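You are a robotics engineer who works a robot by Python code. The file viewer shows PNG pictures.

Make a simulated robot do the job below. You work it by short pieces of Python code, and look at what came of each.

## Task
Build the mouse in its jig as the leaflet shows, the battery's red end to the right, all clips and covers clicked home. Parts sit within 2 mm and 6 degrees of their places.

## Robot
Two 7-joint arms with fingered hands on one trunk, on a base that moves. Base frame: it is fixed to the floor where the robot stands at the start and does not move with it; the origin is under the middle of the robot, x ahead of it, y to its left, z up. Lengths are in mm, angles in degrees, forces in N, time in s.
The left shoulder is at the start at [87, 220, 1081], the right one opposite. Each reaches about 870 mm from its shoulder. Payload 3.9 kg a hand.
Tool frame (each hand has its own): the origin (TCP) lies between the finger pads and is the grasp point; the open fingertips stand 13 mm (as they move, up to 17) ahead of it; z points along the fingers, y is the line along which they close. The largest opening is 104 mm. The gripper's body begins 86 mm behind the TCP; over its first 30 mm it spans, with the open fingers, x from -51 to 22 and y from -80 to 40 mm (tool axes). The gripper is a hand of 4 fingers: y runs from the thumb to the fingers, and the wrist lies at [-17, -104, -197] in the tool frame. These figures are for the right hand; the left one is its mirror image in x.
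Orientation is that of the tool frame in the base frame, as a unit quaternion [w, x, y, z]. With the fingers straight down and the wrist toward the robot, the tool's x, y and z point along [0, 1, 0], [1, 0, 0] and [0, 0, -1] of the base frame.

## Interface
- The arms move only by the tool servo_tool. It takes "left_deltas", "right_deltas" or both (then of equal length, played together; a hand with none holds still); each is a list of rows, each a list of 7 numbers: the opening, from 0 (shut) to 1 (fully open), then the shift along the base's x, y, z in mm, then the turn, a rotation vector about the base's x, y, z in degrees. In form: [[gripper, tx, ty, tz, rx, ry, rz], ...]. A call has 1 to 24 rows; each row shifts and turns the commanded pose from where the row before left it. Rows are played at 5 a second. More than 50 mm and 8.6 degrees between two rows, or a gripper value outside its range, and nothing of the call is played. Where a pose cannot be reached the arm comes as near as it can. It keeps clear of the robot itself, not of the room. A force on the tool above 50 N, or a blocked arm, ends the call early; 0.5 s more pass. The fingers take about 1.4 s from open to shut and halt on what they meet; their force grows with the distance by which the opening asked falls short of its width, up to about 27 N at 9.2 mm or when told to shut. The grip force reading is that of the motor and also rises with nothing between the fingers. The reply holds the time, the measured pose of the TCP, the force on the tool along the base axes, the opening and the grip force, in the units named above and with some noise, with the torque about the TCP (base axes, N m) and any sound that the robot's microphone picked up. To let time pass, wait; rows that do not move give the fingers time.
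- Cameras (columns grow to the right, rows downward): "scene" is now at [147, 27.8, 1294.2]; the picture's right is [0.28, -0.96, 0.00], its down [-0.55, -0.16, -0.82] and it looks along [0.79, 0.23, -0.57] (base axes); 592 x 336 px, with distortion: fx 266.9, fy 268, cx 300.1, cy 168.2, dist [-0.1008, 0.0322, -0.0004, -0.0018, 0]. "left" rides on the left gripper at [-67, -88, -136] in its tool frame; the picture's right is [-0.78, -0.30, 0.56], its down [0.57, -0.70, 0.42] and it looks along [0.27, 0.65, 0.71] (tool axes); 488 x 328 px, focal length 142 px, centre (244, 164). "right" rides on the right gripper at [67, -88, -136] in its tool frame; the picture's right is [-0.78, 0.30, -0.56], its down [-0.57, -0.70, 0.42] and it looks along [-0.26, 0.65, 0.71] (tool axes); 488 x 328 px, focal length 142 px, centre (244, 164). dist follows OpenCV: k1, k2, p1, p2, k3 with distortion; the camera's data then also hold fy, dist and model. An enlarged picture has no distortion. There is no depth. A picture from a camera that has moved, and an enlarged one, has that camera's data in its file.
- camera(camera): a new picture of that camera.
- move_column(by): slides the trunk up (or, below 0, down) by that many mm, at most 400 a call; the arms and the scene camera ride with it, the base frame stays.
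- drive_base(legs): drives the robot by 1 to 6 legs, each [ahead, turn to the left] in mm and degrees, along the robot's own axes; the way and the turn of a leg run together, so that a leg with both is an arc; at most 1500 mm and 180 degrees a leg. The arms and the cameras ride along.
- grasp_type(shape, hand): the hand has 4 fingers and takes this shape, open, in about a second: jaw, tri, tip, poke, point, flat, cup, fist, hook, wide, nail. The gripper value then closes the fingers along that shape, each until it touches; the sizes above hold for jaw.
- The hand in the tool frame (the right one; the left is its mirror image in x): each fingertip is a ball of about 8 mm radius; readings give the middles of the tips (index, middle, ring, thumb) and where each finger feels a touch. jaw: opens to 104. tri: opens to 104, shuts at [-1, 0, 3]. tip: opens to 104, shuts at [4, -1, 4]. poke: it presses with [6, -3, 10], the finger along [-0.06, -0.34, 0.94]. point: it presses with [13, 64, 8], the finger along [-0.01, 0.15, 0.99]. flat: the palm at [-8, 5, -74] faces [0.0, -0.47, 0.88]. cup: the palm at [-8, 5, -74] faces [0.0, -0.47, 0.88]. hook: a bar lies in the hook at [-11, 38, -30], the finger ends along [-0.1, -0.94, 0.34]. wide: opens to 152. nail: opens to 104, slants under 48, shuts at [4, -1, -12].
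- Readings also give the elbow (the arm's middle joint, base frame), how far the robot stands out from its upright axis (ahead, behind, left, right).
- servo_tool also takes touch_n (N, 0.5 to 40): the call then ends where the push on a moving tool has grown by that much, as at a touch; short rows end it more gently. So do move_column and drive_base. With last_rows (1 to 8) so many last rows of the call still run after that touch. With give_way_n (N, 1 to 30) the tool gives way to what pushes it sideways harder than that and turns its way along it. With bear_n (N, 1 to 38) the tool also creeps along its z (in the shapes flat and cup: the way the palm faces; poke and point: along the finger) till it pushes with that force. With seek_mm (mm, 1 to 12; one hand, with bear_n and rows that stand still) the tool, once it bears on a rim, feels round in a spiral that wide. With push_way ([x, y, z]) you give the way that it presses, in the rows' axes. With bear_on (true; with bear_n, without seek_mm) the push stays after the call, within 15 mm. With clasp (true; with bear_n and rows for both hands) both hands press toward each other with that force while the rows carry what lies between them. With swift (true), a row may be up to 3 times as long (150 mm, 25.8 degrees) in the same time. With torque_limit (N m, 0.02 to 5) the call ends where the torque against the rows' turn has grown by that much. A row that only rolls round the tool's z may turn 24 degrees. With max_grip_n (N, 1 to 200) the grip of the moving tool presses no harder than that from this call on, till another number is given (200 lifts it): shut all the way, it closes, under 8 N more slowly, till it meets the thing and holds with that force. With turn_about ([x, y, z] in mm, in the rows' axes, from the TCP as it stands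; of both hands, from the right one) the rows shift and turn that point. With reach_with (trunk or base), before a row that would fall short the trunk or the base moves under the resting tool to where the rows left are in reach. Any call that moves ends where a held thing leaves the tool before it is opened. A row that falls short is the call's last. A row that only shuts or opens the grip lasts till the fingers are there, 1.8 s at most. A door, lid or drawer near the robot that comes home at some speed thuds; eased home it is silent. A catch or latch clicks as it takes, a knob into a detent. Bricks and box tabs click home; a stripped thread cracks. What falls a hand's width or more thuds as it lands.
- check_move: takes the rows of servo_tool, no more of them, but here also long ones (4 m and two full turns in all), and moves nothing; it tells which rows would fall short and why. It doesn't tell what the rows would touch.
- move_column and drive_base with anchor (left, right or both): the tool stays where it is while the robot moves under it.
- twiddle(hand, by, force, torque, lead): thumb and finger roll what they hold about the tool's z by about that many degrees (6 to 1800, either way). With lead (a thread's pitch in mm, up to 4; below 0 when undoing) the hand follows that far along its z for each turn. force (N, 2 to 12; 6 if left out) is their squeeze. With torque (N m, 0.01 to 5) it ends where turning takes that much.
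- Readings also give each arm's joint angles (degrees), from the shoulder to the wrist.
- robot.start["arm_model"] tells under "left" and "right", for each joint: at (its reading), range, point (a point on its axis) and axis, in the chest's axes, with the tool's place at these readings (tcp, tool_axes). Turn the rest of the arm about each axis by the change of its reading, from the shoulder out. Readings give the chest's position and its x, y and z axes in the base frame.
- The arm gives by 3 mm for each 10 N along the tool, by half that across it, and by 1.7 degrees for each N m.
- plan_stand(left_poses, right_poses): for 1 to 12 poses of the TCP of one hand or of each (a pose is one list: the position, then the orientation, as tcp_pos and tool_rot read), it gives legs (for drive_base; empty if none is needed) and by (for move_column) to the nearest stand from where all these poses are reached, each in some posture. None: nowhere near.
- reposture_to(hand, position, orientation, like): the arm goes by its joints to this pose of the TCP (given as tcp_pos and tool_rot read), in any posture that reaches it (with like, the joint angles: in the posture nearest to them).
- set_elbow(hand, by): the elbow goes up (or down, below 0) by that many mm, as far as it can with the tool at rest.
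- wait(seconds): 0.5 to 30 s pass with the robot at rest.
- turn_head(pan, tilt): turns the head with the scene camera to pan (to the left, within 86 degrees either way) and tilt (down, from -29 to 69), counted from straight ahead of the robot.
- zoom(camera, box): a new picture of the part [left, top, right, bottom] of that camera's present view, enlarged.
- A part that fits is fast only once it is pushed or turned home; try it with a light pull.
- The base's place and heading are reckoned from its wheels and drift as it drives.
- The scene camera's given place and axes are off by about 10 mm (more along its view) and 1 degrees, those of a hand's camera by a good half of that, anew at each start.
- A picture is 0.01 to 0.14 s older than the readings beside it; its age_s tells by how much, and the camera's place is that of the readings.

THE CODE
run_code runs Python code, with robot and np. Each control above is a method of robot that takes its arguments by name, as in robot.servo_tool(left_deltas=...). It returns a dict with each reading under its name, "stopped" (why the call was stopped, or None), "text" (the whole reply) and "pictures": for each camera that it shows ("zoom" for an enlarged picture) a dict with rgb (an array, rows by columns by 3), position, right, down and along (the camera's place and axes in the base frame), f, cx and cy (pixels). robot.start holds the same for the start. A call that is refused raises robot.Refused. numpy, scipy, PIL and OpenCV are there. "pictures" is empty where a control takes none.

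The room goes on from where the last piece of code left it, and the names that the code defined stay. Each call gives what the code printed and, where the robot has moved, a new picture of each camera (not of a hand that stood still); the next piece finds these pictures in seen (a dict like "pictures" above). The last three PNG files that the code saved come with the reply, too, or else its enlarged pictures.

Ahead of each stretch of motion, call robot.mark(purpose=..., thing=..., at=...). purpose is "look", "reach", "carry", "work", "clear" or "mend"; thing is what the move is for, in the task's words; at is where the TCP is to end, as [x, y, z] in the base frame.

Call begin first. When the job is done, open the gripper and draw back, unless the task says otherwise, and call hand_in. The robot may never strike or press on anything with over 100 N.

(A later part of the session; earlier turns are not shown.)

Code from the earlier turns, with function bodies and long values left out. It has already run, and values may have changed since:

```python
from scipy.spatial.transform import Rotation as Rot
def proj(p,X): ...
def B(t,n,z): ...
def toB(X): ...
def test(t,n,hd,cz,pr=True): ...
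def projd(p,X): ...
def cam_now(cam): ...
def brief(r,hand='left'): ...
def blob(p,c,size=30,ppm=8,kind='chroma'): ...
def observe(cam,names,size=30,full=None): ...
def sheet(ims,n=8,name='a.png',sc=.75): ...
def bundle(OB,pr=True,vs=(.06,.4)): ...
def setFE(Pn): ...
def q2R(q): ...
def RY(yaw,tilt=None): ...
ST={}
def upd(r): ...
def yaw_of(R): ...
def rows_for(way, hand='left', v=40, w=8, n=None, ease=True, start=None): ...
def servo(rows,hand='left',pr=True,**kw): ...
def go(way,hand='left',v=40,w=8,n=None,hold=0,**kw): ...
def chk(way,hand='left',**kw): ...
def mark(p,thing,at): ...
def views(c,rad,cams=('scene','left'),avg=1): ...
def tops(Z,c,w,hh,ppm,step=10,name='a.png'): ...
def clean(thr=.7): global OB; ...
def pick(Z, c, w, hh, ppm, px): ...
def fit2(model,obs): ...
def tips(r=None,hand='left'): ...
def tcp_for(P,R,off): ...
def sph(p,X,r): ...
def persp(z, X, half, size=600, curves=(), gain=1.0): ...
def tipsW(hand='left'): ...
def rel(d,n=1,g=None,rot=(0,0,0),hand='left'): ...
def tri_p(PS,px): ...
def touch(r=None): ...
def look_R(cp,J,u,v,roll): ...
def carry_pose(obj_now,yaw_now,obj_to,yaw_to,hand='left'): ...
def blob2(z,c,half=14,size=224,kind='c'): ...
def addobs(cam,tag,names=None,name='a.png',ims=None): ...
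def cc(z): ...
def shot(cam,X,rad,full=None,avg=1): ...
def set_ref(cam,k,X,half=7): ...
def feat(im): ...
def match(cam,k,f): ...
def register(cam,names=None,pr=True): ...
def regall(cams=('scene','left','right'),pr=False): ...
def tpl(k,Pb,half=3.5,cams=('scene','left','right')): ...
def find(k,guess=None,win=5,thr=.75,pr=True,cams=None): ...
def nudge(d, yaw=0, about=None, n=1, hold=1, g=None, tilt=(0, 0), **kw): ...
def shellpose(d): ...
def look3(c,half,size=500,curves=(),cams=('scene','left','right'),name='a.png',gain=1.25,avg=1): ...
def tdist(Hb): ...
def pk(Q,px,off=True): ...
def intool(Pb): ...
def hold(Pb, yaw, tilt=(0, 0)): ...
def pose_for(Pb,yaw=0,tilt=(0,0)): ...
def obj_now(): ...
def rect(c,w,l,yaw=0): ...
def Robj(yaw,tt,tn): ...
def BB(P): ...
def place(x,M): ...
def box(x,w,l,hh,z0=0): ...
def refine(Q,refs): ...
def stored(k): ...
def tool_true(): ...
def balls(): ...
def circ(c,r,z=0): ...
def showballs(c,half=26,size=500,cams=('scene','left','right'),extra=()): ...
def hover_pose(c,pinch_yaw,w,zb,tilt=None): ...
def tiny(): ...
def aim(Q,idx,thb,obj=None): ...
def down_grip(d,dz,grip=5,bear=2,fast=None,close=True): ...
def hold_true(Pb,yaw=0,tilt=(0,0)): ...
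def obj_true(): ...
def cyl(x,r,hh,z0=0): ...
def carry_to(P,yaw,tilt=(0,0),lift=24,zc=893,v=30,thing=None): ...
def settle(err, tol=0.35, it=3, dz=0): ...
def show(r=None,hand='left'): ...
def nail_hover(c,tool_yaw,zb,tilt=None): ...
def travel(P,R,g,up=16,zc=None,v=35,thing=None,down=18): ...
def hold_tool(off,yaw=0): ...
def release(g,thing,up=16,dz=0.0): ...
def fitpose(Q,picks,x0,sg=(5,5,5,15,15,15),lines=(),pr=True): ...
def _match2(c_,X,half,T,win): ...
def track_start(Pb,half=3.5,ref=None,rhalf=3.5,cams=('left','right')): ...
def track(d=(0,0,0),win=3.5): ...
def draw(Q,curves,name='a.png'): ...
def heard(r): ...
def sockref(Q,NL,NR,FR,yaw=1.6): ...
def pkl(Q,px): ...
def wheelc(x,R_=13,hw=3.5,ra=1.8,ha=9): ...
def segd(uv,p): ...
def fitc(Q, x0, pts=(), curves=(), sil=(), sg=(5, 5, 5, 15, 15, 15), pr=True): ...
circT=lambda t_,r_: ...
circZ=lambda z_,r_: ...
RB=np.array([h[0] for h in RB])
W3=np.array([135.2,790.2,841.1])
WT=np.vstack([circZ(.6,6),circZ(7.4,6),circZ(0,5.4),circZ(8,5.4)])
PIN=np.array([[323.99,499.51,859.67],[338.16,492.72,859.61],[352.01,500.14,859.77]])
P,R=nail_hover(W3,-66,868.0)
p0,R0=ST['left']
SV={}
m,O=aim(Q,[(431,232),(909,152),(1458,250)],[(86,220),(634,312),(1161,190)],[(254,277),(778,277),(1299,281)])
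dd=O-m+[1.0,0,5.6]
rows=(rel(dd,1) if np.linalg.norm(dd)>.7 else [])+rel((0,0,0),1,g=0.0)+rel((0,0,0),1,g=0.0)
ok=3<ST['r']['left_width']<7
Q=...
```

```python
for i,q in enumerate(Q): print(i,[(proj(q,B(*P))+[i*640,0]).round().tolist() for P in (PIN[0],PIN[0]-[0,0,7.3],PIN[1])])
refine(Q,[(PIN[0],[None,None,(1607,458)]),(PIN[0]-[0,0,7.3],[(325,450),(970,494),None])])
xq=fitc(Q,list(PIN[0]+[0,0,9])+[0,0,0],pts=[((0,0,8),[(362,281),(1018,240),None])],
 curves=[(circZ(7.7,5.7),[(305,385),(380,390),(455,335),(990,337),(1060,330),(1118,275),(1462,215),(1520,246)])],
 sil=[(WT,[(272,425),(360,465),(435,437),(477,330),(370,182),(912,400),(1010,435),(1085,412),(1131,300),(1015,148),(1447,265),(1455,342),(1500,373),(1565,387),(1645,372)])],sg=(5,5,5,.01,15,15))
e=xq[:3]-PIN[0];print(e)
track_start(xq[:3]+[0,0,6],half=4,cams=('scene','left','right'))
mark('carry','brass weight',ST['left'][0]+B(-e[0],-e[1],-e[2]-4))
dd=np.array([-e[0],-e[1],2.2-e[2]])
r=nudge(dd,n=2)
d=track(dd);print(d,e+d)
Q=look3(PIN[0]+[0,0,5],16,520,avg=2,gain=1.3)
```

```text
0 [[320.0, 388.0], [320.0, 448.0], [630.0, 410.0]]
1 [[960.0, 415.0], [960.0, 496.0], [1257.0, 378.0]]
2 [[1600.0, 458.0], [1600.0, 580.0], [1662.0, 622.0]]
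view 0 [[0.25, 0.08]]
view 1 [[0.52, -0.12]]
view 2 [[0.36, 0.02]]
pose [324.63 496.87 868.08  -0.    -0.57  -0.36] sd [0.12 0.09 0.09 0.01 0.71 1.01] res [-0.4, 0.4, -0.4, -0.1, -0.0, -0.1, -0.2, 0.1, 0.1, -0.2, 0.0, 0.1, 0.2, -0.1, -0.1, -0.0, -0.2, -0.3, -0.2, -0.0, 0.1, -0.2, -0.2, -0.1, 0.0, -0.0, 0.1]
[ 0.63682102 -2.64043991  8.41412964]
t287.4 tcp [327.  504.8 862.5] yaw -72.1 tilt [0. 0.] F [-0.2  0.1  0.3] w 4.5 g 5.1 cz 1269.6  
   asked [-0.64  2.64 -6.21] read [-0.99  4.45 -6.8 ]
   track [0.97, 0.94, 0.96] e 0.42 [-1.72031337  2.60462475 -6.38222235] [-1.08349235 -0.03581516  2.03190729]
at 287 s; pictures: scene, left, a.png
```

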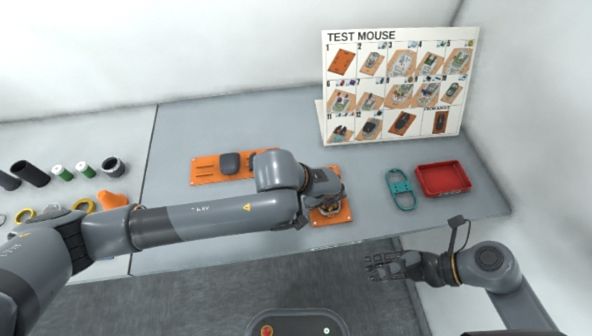

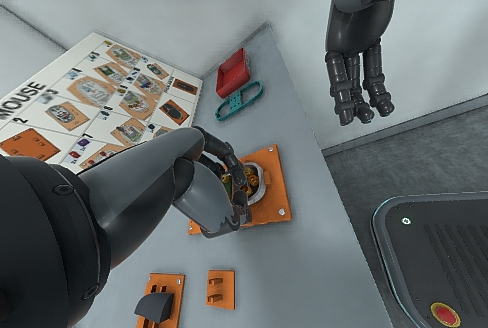

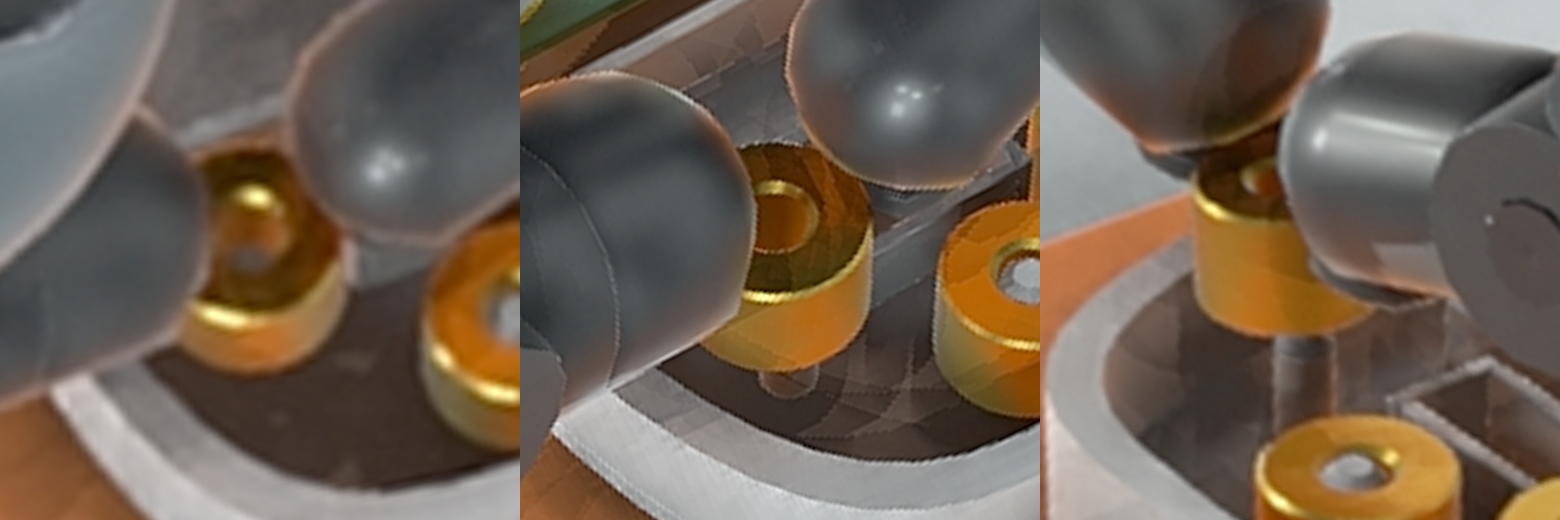

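```python
r=servo(rel((1.0,.3,-.8),1)+rel((0,0,0),1)+rel((0,0,-4.8),5)+rel((0,0,0),1),touch_n=2);touch()
d=track((1,.3,-5));print(d,e+d)
Q=look3(PIN[0]+[0,0,3],16,520,avg=2,gain=1.3)
```

```text
t289.3 tcp [326.6 504.4 857.8] yaw -72.1 tilt [0. 0.] F [ 0.3  0.9 -0.9] w 4.5 g 5.0 cz 1269.6  
['left_touch: [[-6.2, 2.3, -5.0], -, -, [-2.4, -8.2, -4.6]]']
   track [0.91, 0.94, 0.93] e 0.37 [ -0.72282254   2.2395558  -11.54696304] [-0.08600152 -0.4008841  -3.1328334 ]
at 289 s; pictures: scene, left, a.png
```

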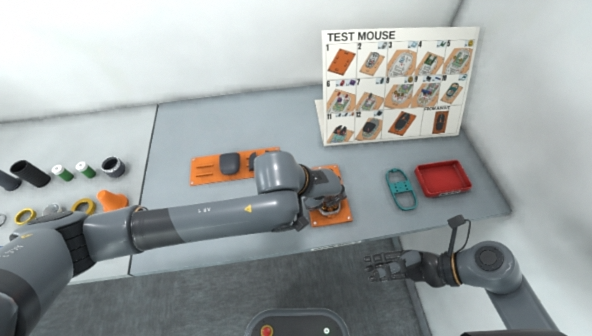

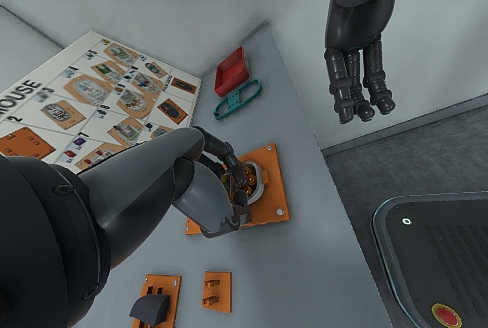

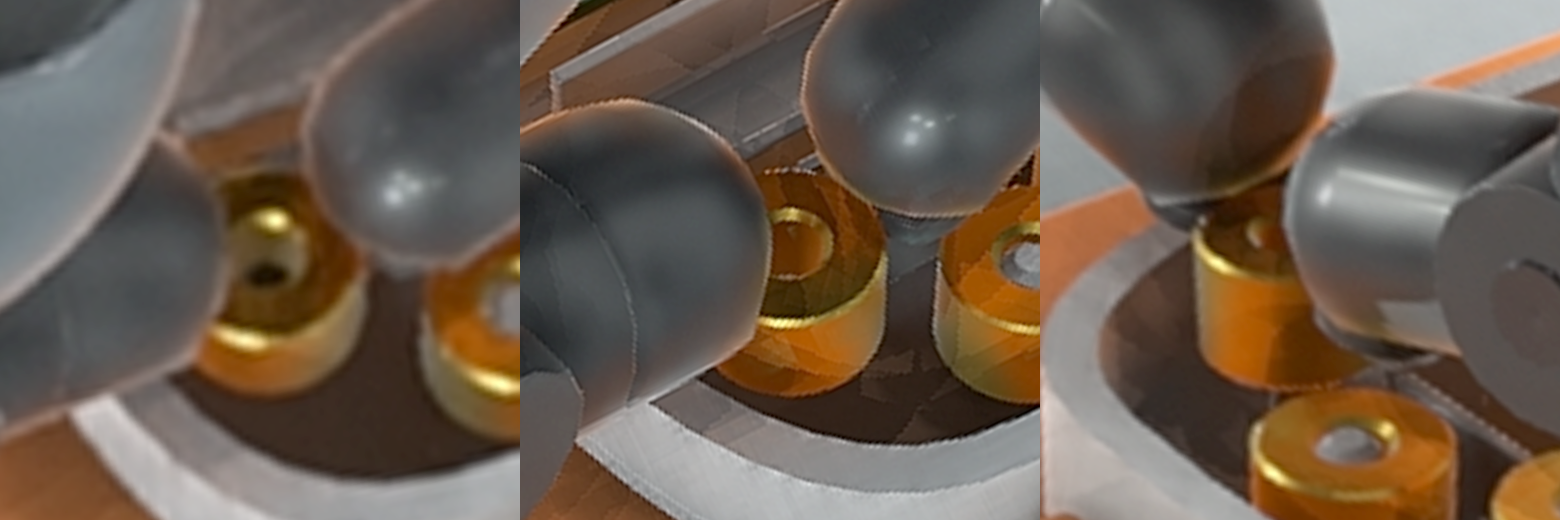

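```python
r=release(.16,'brass weight',dz=.4)
Q=look3(PIN[0]+[0,0,0],16,400,avg=1,gain=1.3,name='c.png')
Bc=np.array([-92,540,846.3])
QB=[persp(z,B(*Bc),30,520,gain=1.2) for z in list(stored('bat').values())+[SV['bat','scene','back'],SV['bat','right','back']]]
sheet([q['rgb'] for q in QB],3,'a.png',sc=1)
Dc=np.array([39,547,850.])
QD=[persp(z,B(*Dc),20,520,gain=1.4) for z in list(stored('dong').values())+[SV['dong','scene','back'],SV['dong','right','back']]]
sheet([q['rgb'] for q in QD],3,'b.png',sc=1)
```

```text
t290.8 tcp [326.6 504.4 857.8] yaw -72.1 tilt [0. 0.] F [-0.4  0.6 -0.5] w 17.0 g 0.0 cz 1269.6
at 291 s; pictures: scene, left, c.png, a.png, b.png
```

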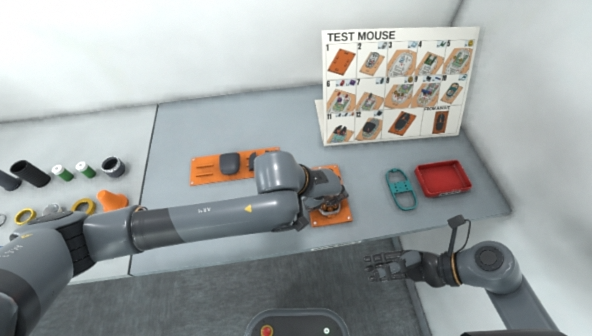

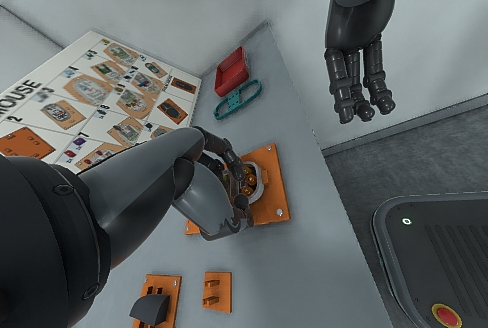

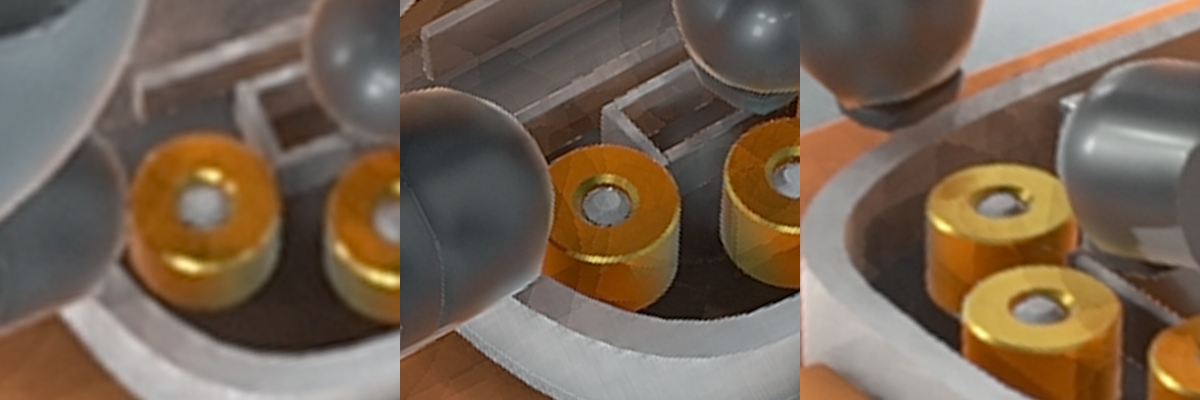

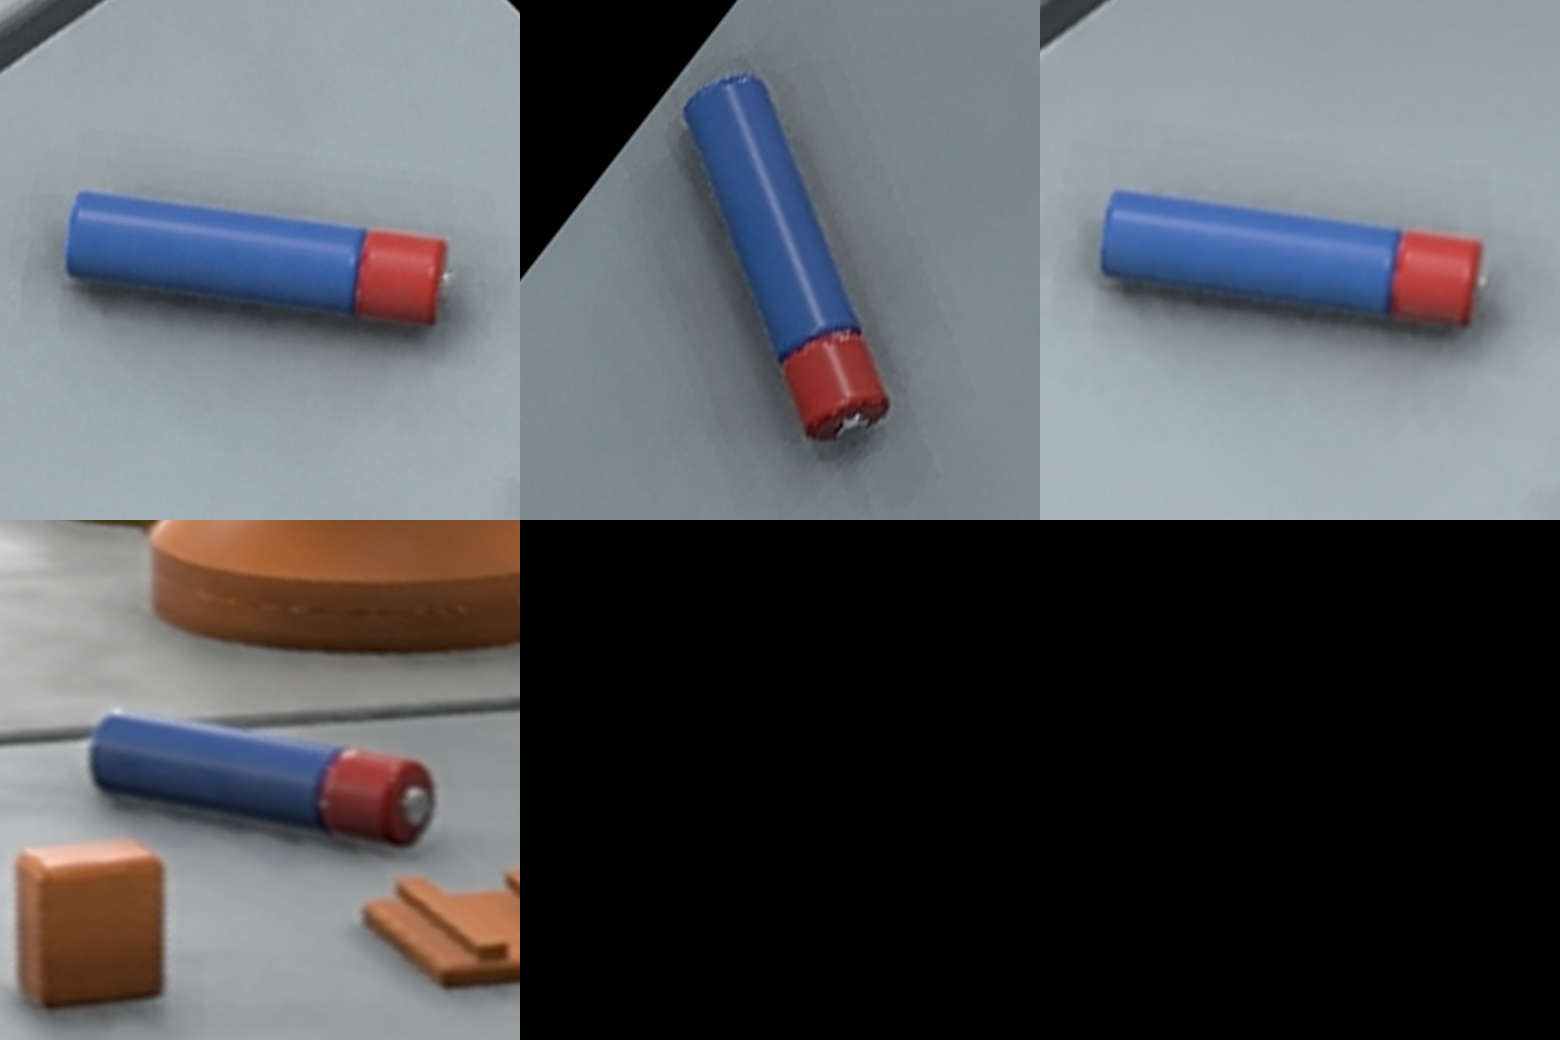

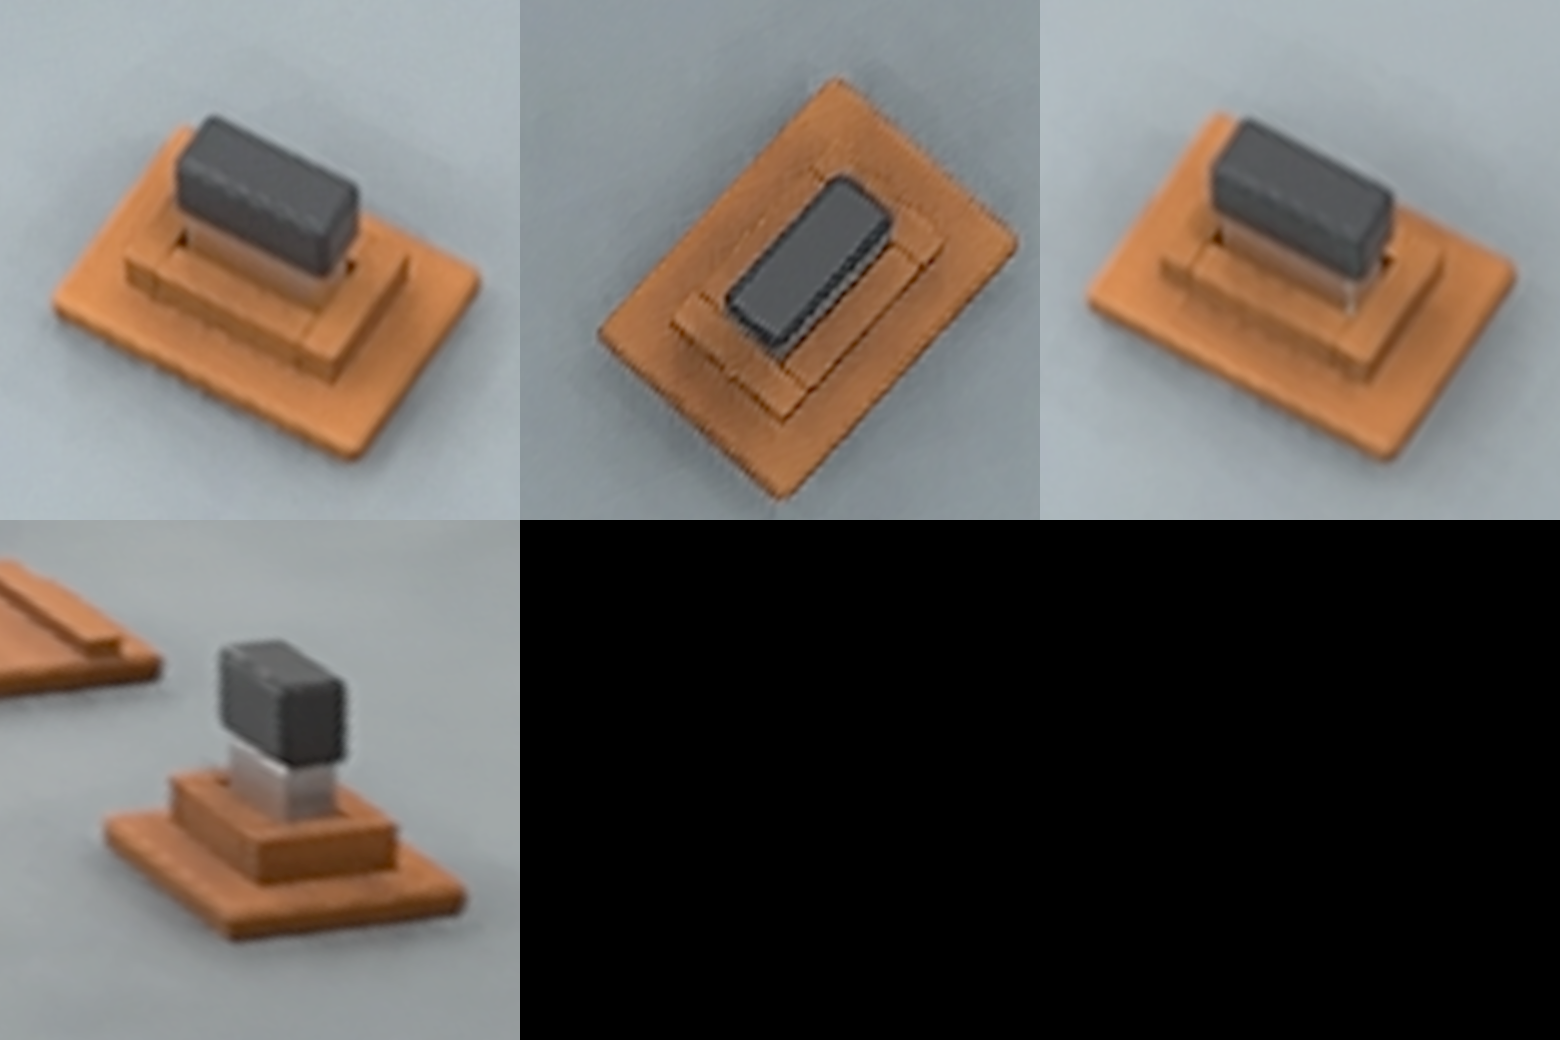

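```python
print(pkl(QB,[(448,282),(331,424),(445,283),(417,283)]))
BAT=np.vstack([circT(-21.9,4.7),circT(-21.4,5.25),circT(21.0,5.25),circT(21.5,4.7)])
xb=fitc(QB,list(Bc)+[38,0,0],pts=[((22.5,0,0),[(450,282),(851,424),(1486,283),(1560+418,283)])],
  sil=[(BAT,[(67,250),(85,191),(250,215),(430,238),(250,302),(100,281),(420,324),(684,118),(745,74),(715,200),(800,195),(805,430),(888,398),(1102,250),(1125,191),(1300,218),(1300,303),(1560+91,235),(1560+125,192),(1560+250,211),(1560+250,297)])],sg=(5,5,5,15,.05,1))
P,R=nail_hover([xb[0],xb[1],0],xb[3]-90+7,869.5)
p0,R0=ST['left']
chk([(p0+[0,0,35],R0,None),(P+[0,0,35],R,None),(P,R,None)])
r=travel(P,R,.43,up=14,thing='battery',zc=893,v=42);tips();touch()
register('scene',pr=False);register('right',pr=False);register('left',['tFR','tNR','tFL','tNL','jFL','jNL'])
Q=look3(xb[:3]+[0,0,10],44,640,avg=2)
```

```text
(array([-74.88, 553.36, 846.51]), 0.24)
pose [-92.63 540.12 846.19  36.42   0.    -1.17] sd [0.08 0.07 0.09 0.25 0.05 0.34] res [-0.0, -0.1, -0.2, 0.4, 0.4, -0.0, 0.1, 0.2, 0.4, 0.1, 0.5, 0.6, -0.0, 0.2, -0.1, 0.3, 0.1, 0.3, 0.8, 0.4, -0.1, -0.1, 0.4, 0.8, 0.0, 0.5, -0.1, -0.1, 0.8]
17 every row is in reach
left fingertips at the last pose, as now bent (base frame): [[375.0, 408.0, 869.0], [359.0, 430.0, 903.0], [358.0, 449.0, 911.0], [343.0, 420.0, 870.0]]
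t293.8 tcp [-92.7 544.8 856.7] yaw -46.6 tilt [-0.   0.2] F [-0.3  0.3 -0.4] w 44.8 g 0.1 cz 1270.2  
tool idx [-10.7  29.1 -12.4] thb [  0.3 -31.2 -12.2] | idx [-64.2 557.  869.1] thb [-115.5  523.5  868.8] mid [-89.84 540.24 868.98] pinch yaw -57.0
[]
left ['jFL'] max res 0.01 d [-0.01 -0.03 -0.03 -1.    0.06  0.24]
at 294 s; pictures: scene, left, a.png
```

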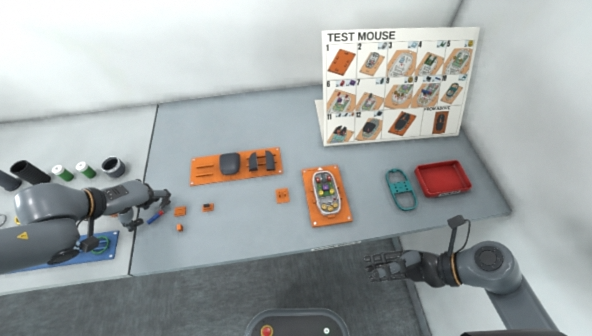

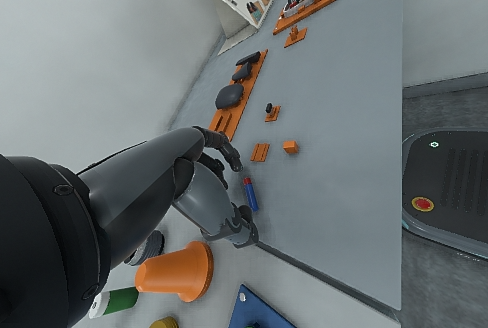

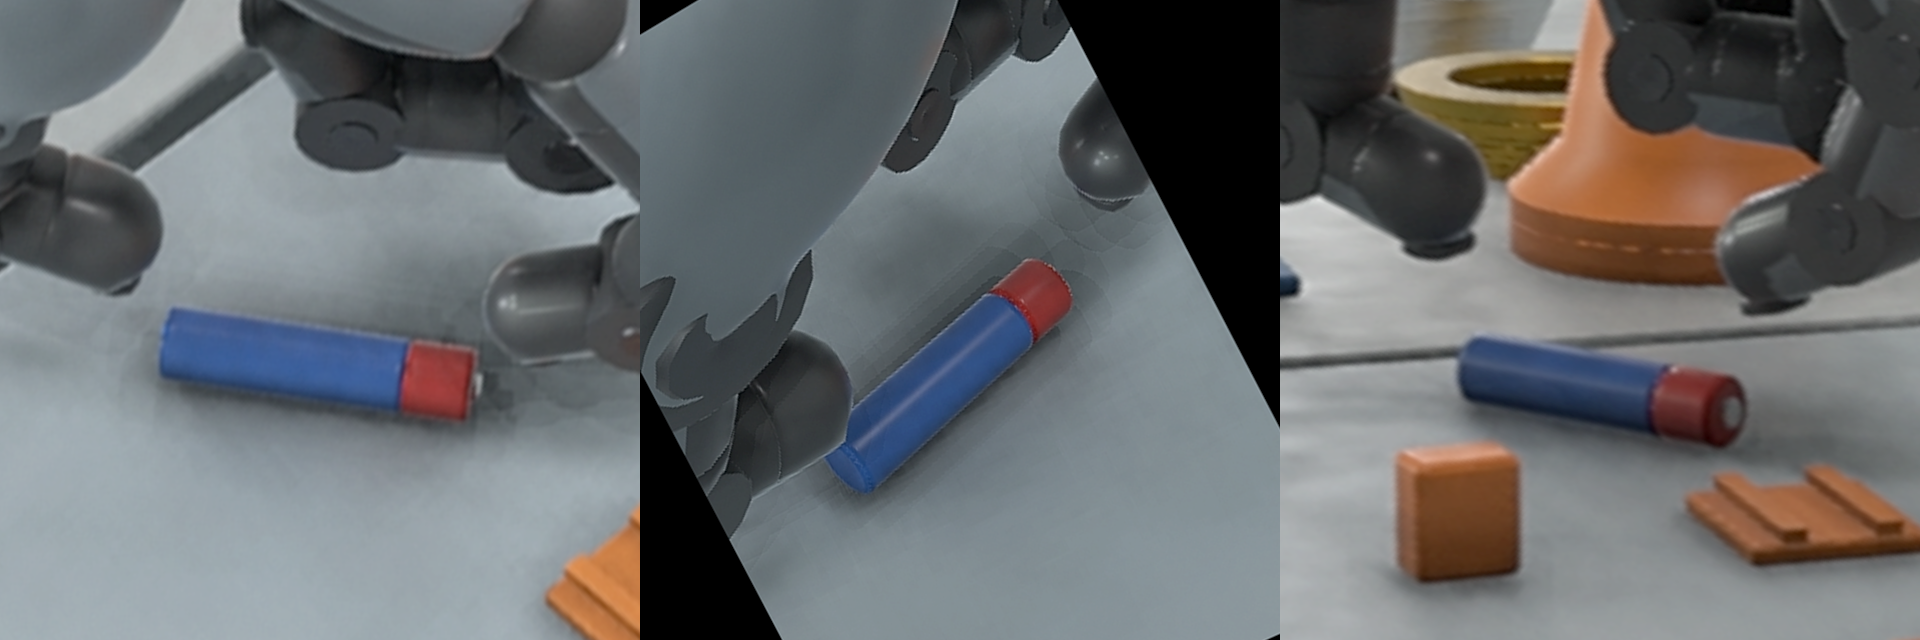

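```python
Pb=lambda x,m: toB(place(x,m))
refine(Q,[(Pb(xb,(22.5,0,0)),[(482,385),None,(1731,410)]),(Pb(xb,(-21.9,0,0)),[None,(850,468),None])])
m=aim(Q,[(535,308),(1107,148),(1765,250)],[(105,233),(790,398),(1427,185)])
print('idx nail',pk(Q,[None,(1107,195),(1775,303)]),'thb nail',pk(Q,[(115,277),None,(1438,242)]))
print(xb[:3]-m)
draw(Q,[place(xb,circT(t_,5.25)) for t_ in(-21.4,21,12)])
```

```text
view 0 [[0.3, 0.12]]
view 1 [[-0.22, 1.14]]
view 2 [[-0.29, -0.23]]
idx [-67.95 556.1  869.79] 0.68 thb [-116.11  521.85  871.16] 0.53 mid [-92.03 538.98 870.47] yaw -54.6 gap 44.4 | vs reading [-2.2 -1.3  1.5] true tool [ -9.7  25.3 -12.6] [ -1.4 -33.2 -14.2]
idx nail (array([-67.62, 556.57, 862.  ]), 0.94) thb nail (array([-113.68,  522.1 ,  863.39]), 0.96)
[ -0.59734      1.1485166  -24.28118517]
at 294 s; pictures: a.png
```

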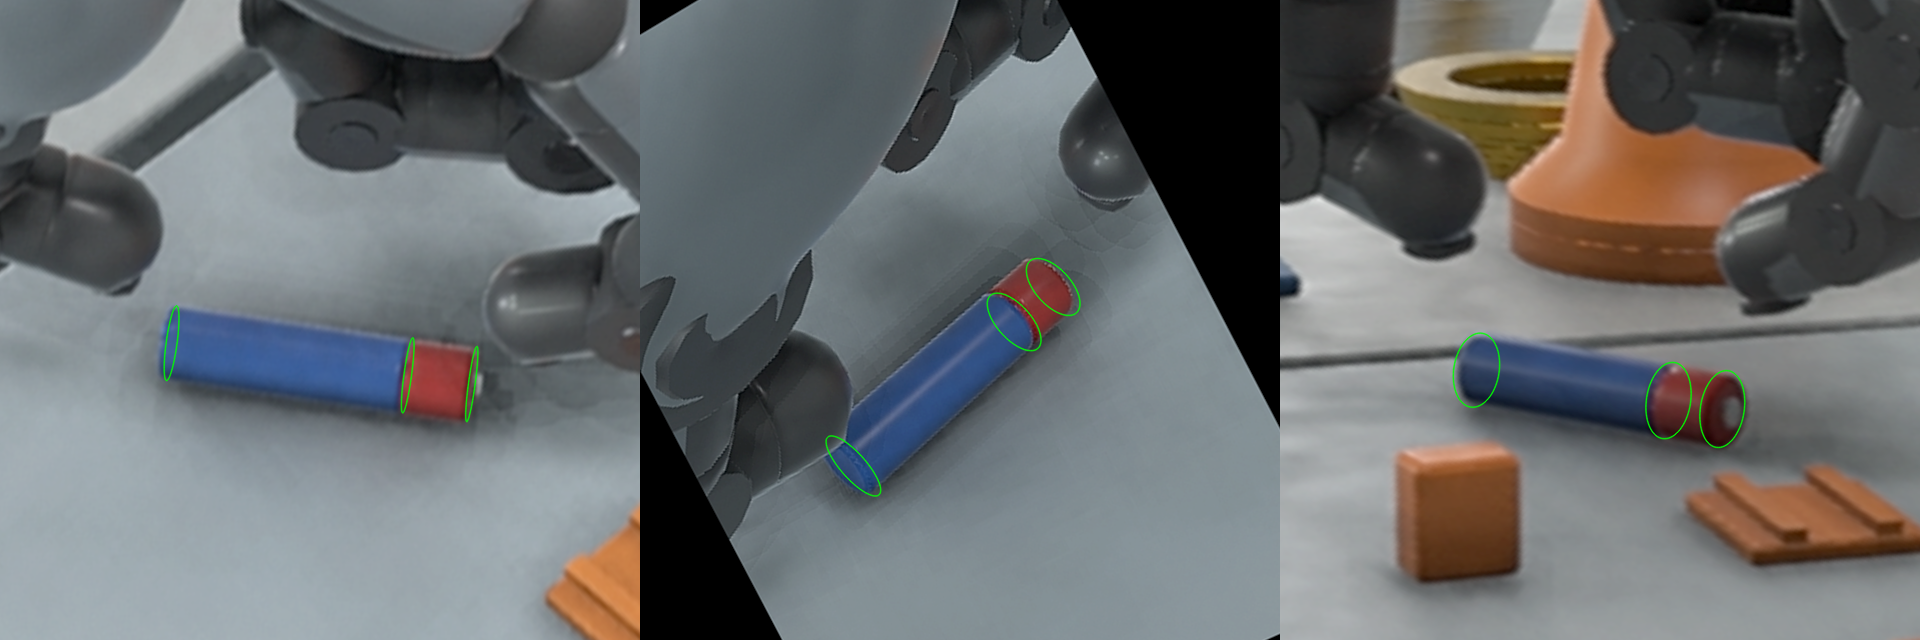

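```python
dd=np.array([-.1,1.5,-14.6])
mark('reach','battery',ST['left'][0]+B(*dd))
r=servo(rel((dd[0],dd[1],-7),2)+rel((0,0,dd[2]+7),3)+rel((0,0,0),1),touch_n=2);touch()
register('left',['tFR','tNR','tFL','tNL','jFL','jNL'],pr=False)
Q=look3(xb[:3]+[0,0,5],38,640,avg=3,gain=1.4)
```

```text
t295.2 tcp [-93.2 548.6 843.9] yaw -46.6 tilt [-0.   0.2] F [ 0.1 -0.6  0.1] w 44.8 g 0.0 cz 1270.2  
[]
left no marks
at 295 s; pictures: scene, left, a.png
```

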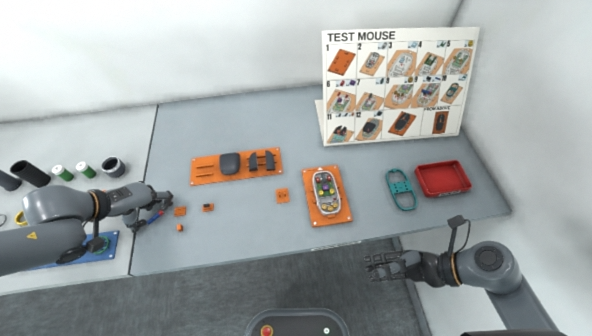

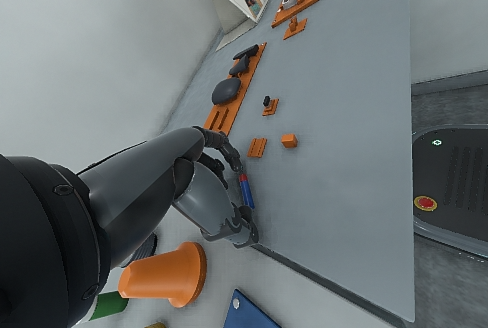

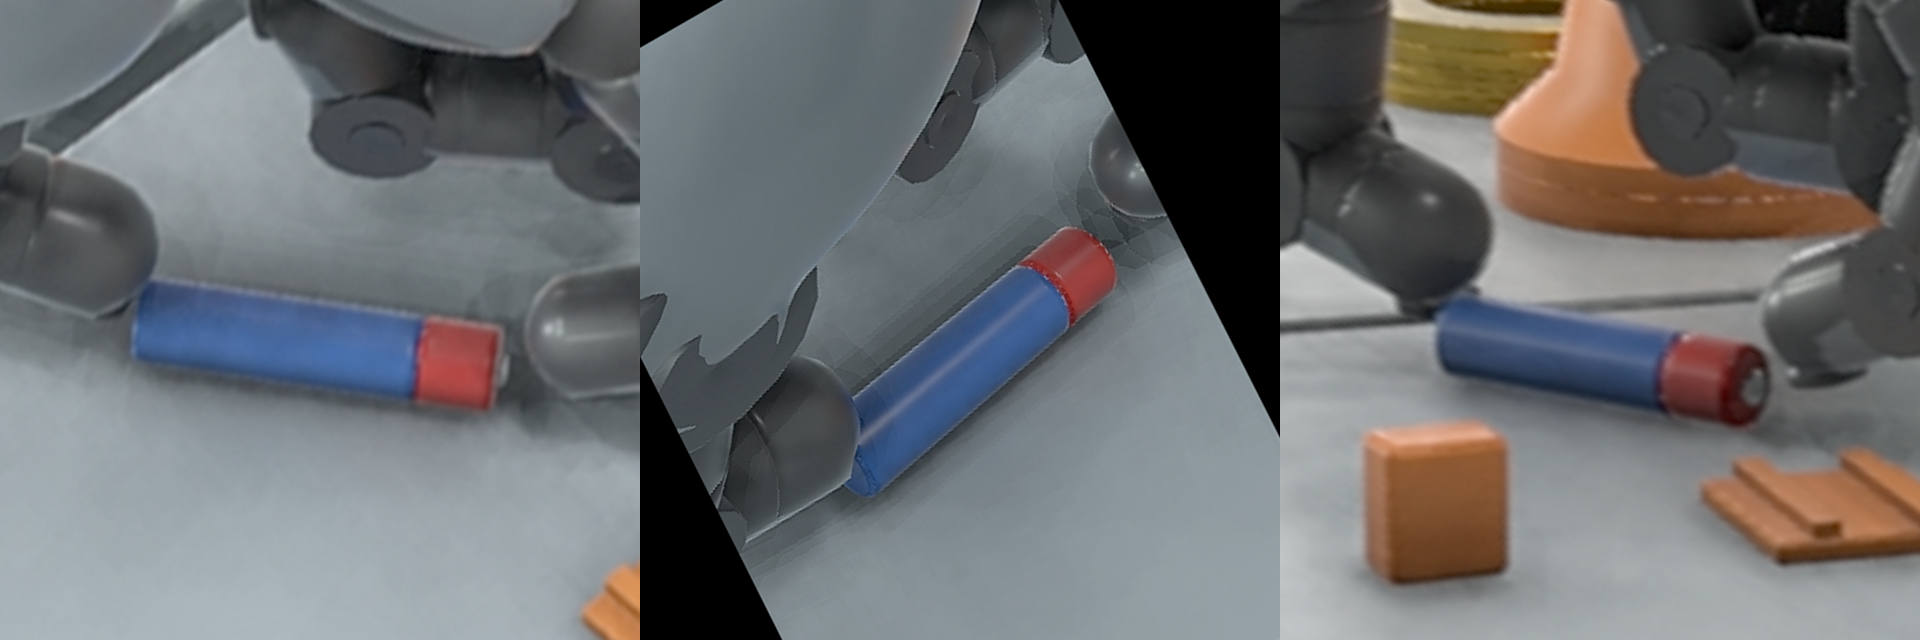

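```python
refine(Q,[(Pb(xb,(22.5,0,0)),[(508,372),None,(1756,388)]),(Pb(xb,(-21.9,0,0)),[None,(850,470),None])])
I,_=pk(Q,[(586,334),(1143,163),(1820,312)]);T,_=pk(Q,[(92,248),(790,428),(1426,230)])
Rb=Robj(xb[3],0,0)
print('idx',(I-xb[:3])@Rb,'thb',(T-xb[:3])@Rb,_)
```

```text
view 0 [[0.22, 0.26]]
view 1 [[2.82, 1.72]]
view 2 [[0.18, 0.31]]
idx [31.14264296  0.7777286  10.31618517] thb [-27.79305251   1.27802723  12.25618517] 0.47
at 295 s; pictures: none, as the robot has not moved
```

```python
r=nudge((.6,-.8,-1.1),tilt=(1.35,-1.85),about=toB(ST['left'][0])+[1.5,-4,8],n=1,hold=0)
r=servo(rel((0,0,0),1,g=0.0)+rel((0,0,0),1,g=0.0),max_grip_n=5);tips();touch()
Q=look3(xb[:3]+[0,0,5],34,640,avg=3,gain=1.4)
```

```text
t295.8 tcp [-92.7 546.5 842.7] yaw -46.1 tilt [1.7 1.6] F [ 0.6 -0.8  0.5] w 44.8 g 0.1 cz 1269.7  
   asked [ 0.86 -0.61 -1.05] read [ 0.48 -2.08 -1.2 ]
t297.1 tcp [-91.1 548.1 842.6] yaw -46.1 tilt [1.7 1.6] F [-0.4  0.5  2. ] w 37.2 g 5.1 cz 1270.3  
tool idx [-10.6  24.6 -12. ] thb [ -1.2 -28.1 -13.3] | idx [-66.3 557.2 855.6] thb [-110.9  527.5  854.8] mid [-88.59 542.33 855.17] pinch yaw -56.2
['left_mean force: [-0.22, 0.26, 0.72]', 'left_touch: [[-5.9, 20.6, -5.0], -, -, [-0.1, -22.5, -6.2]]']
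at 297 s; pictures: scene, left, a.png
```

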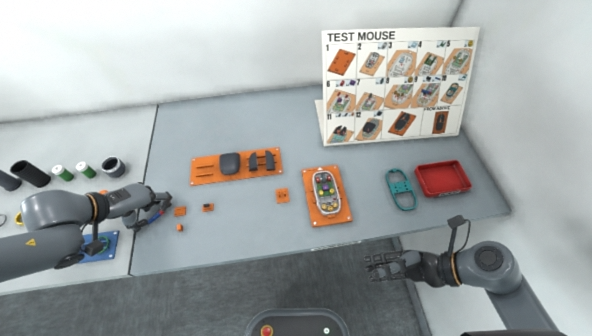

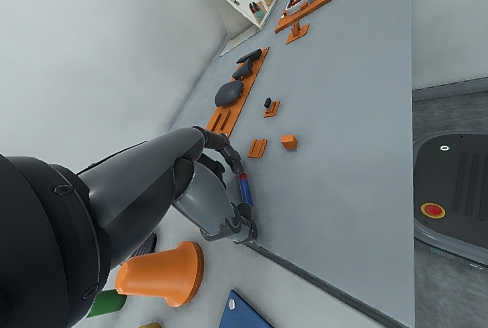

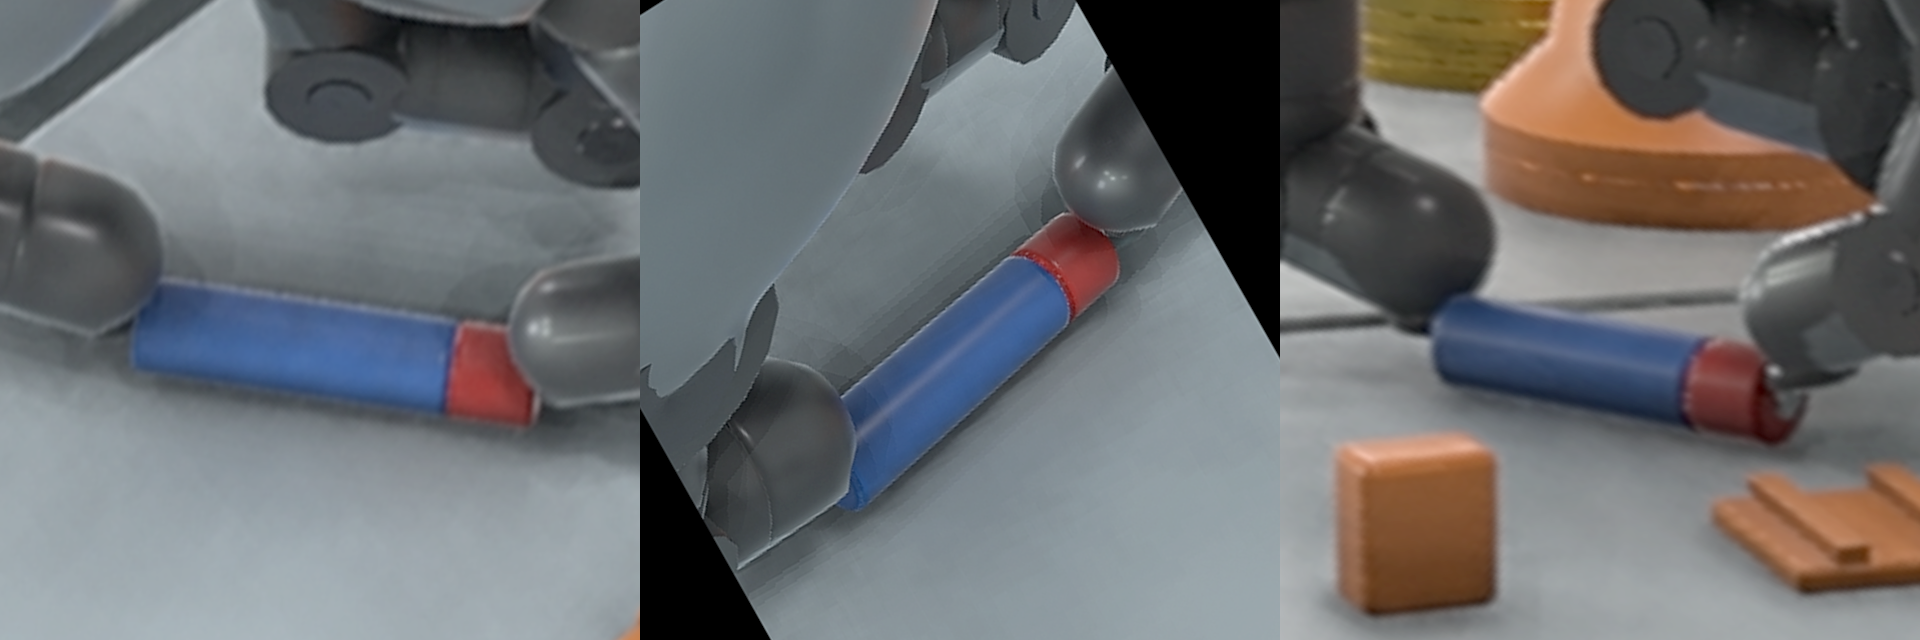

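```python
hold_tool((-3.0,-1.0,-2.7),xb[3])
BC=RB.mean(0)*[1,1,0]+[0,0,857.3];print(BC)
p1,R1=pose_for(BC+[1.5,0,17],1.2)
mark('carry','battery',p1)
r=servo(rel((0,0,24),3));touch()
Q=look3(xb[:3]+[0,0,29],34,520,avg=1,gain=1.4)
```

```text
[338.26  518.275 857.3  ]
t298.1 tcp [-91.7 547.2 866.2] yaw -46.1 tilt [1.7 1.6] F [ 0.3 -0.7 -0.9] w 37.1 g 4.5 cz 1270.3  
['left_touch: [[-6.4, 19.4, -5.0], -, -, [-0.2, -21.9, -5.7]]']
at 298 s; pictures: scene, left, a.png
```

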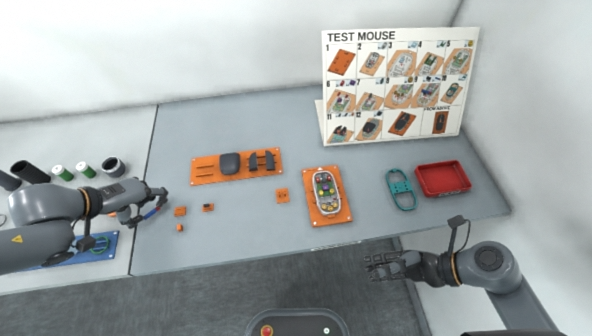

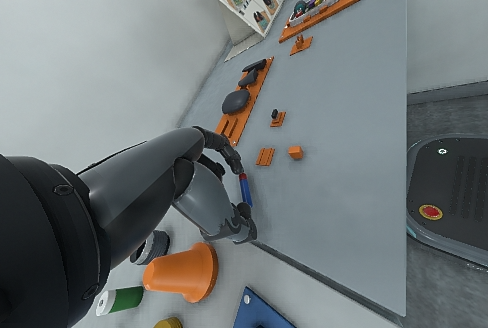

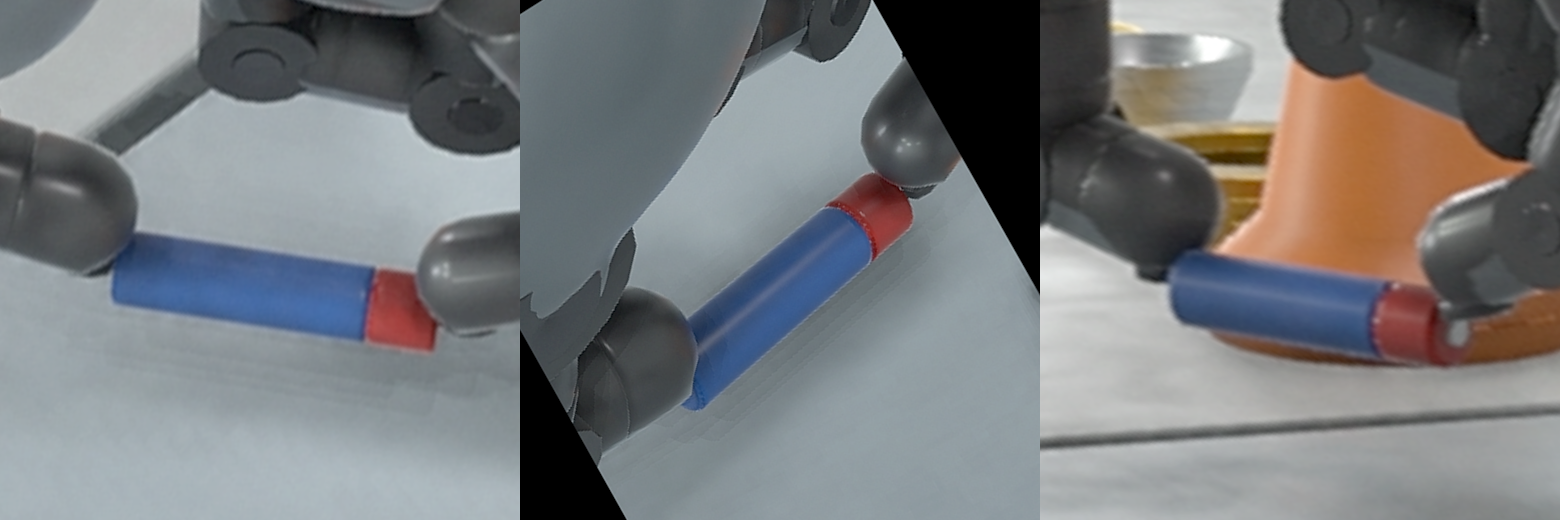

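```python
def carry_on(P,yaw,tilt=(0,0),zc=893,v=32):
    p1,R1=pose_for(P,yaw,tilt)
    p0,R0=ST['left'];o0=obj_now();dxy=np.array(P)-o0;dxy[2]=0;L=np.linalg.norm(dxy);u=B(*dxy)/L
    Rm=Rot.from_rotvec(Rot.from_matrix(R1@R0.T).as_rotvec()*.25).as_matrix()@R0
    way=[(p0+u*min(40,L*.2)+[0,0,max(zc-o0[2],4)],Rm,None),(p1-u*min(25,L*.15)+[0,0,max(zc-P[2],8)],R1,None),(p1,R1,None)]
    r=go(way,v=v,hold=1);touch();return r
r=carry_on(BC+[1.5,0,17],1.2,zc=888);tips()
regall()
Q=look3(BC+[0,0,9],32,640,avg=3,gain=1.3)
```

```text
t301.9 tcp [339.7 521.9 870.1] yaw -81.4 tilt [1.9 0.1] F [-0.7 -0.6  0. ] w 36.9 g 5.0 cz 1270.1  
['left_touch: [[-5.2, 20.9, -4.1], -, -, [0.1, -22.2, -5.4]]']
tool idx [ -9.5  24.8 -12.3] thb [  0.4 -28.  -12.9] | idx [365.2 516.2 883.3] thb [311.5 518.1 882.1] mid [338.37 517.14 882.66] pinch yaw -92.0
at 302 s; pictures: scene, left, a.png
```

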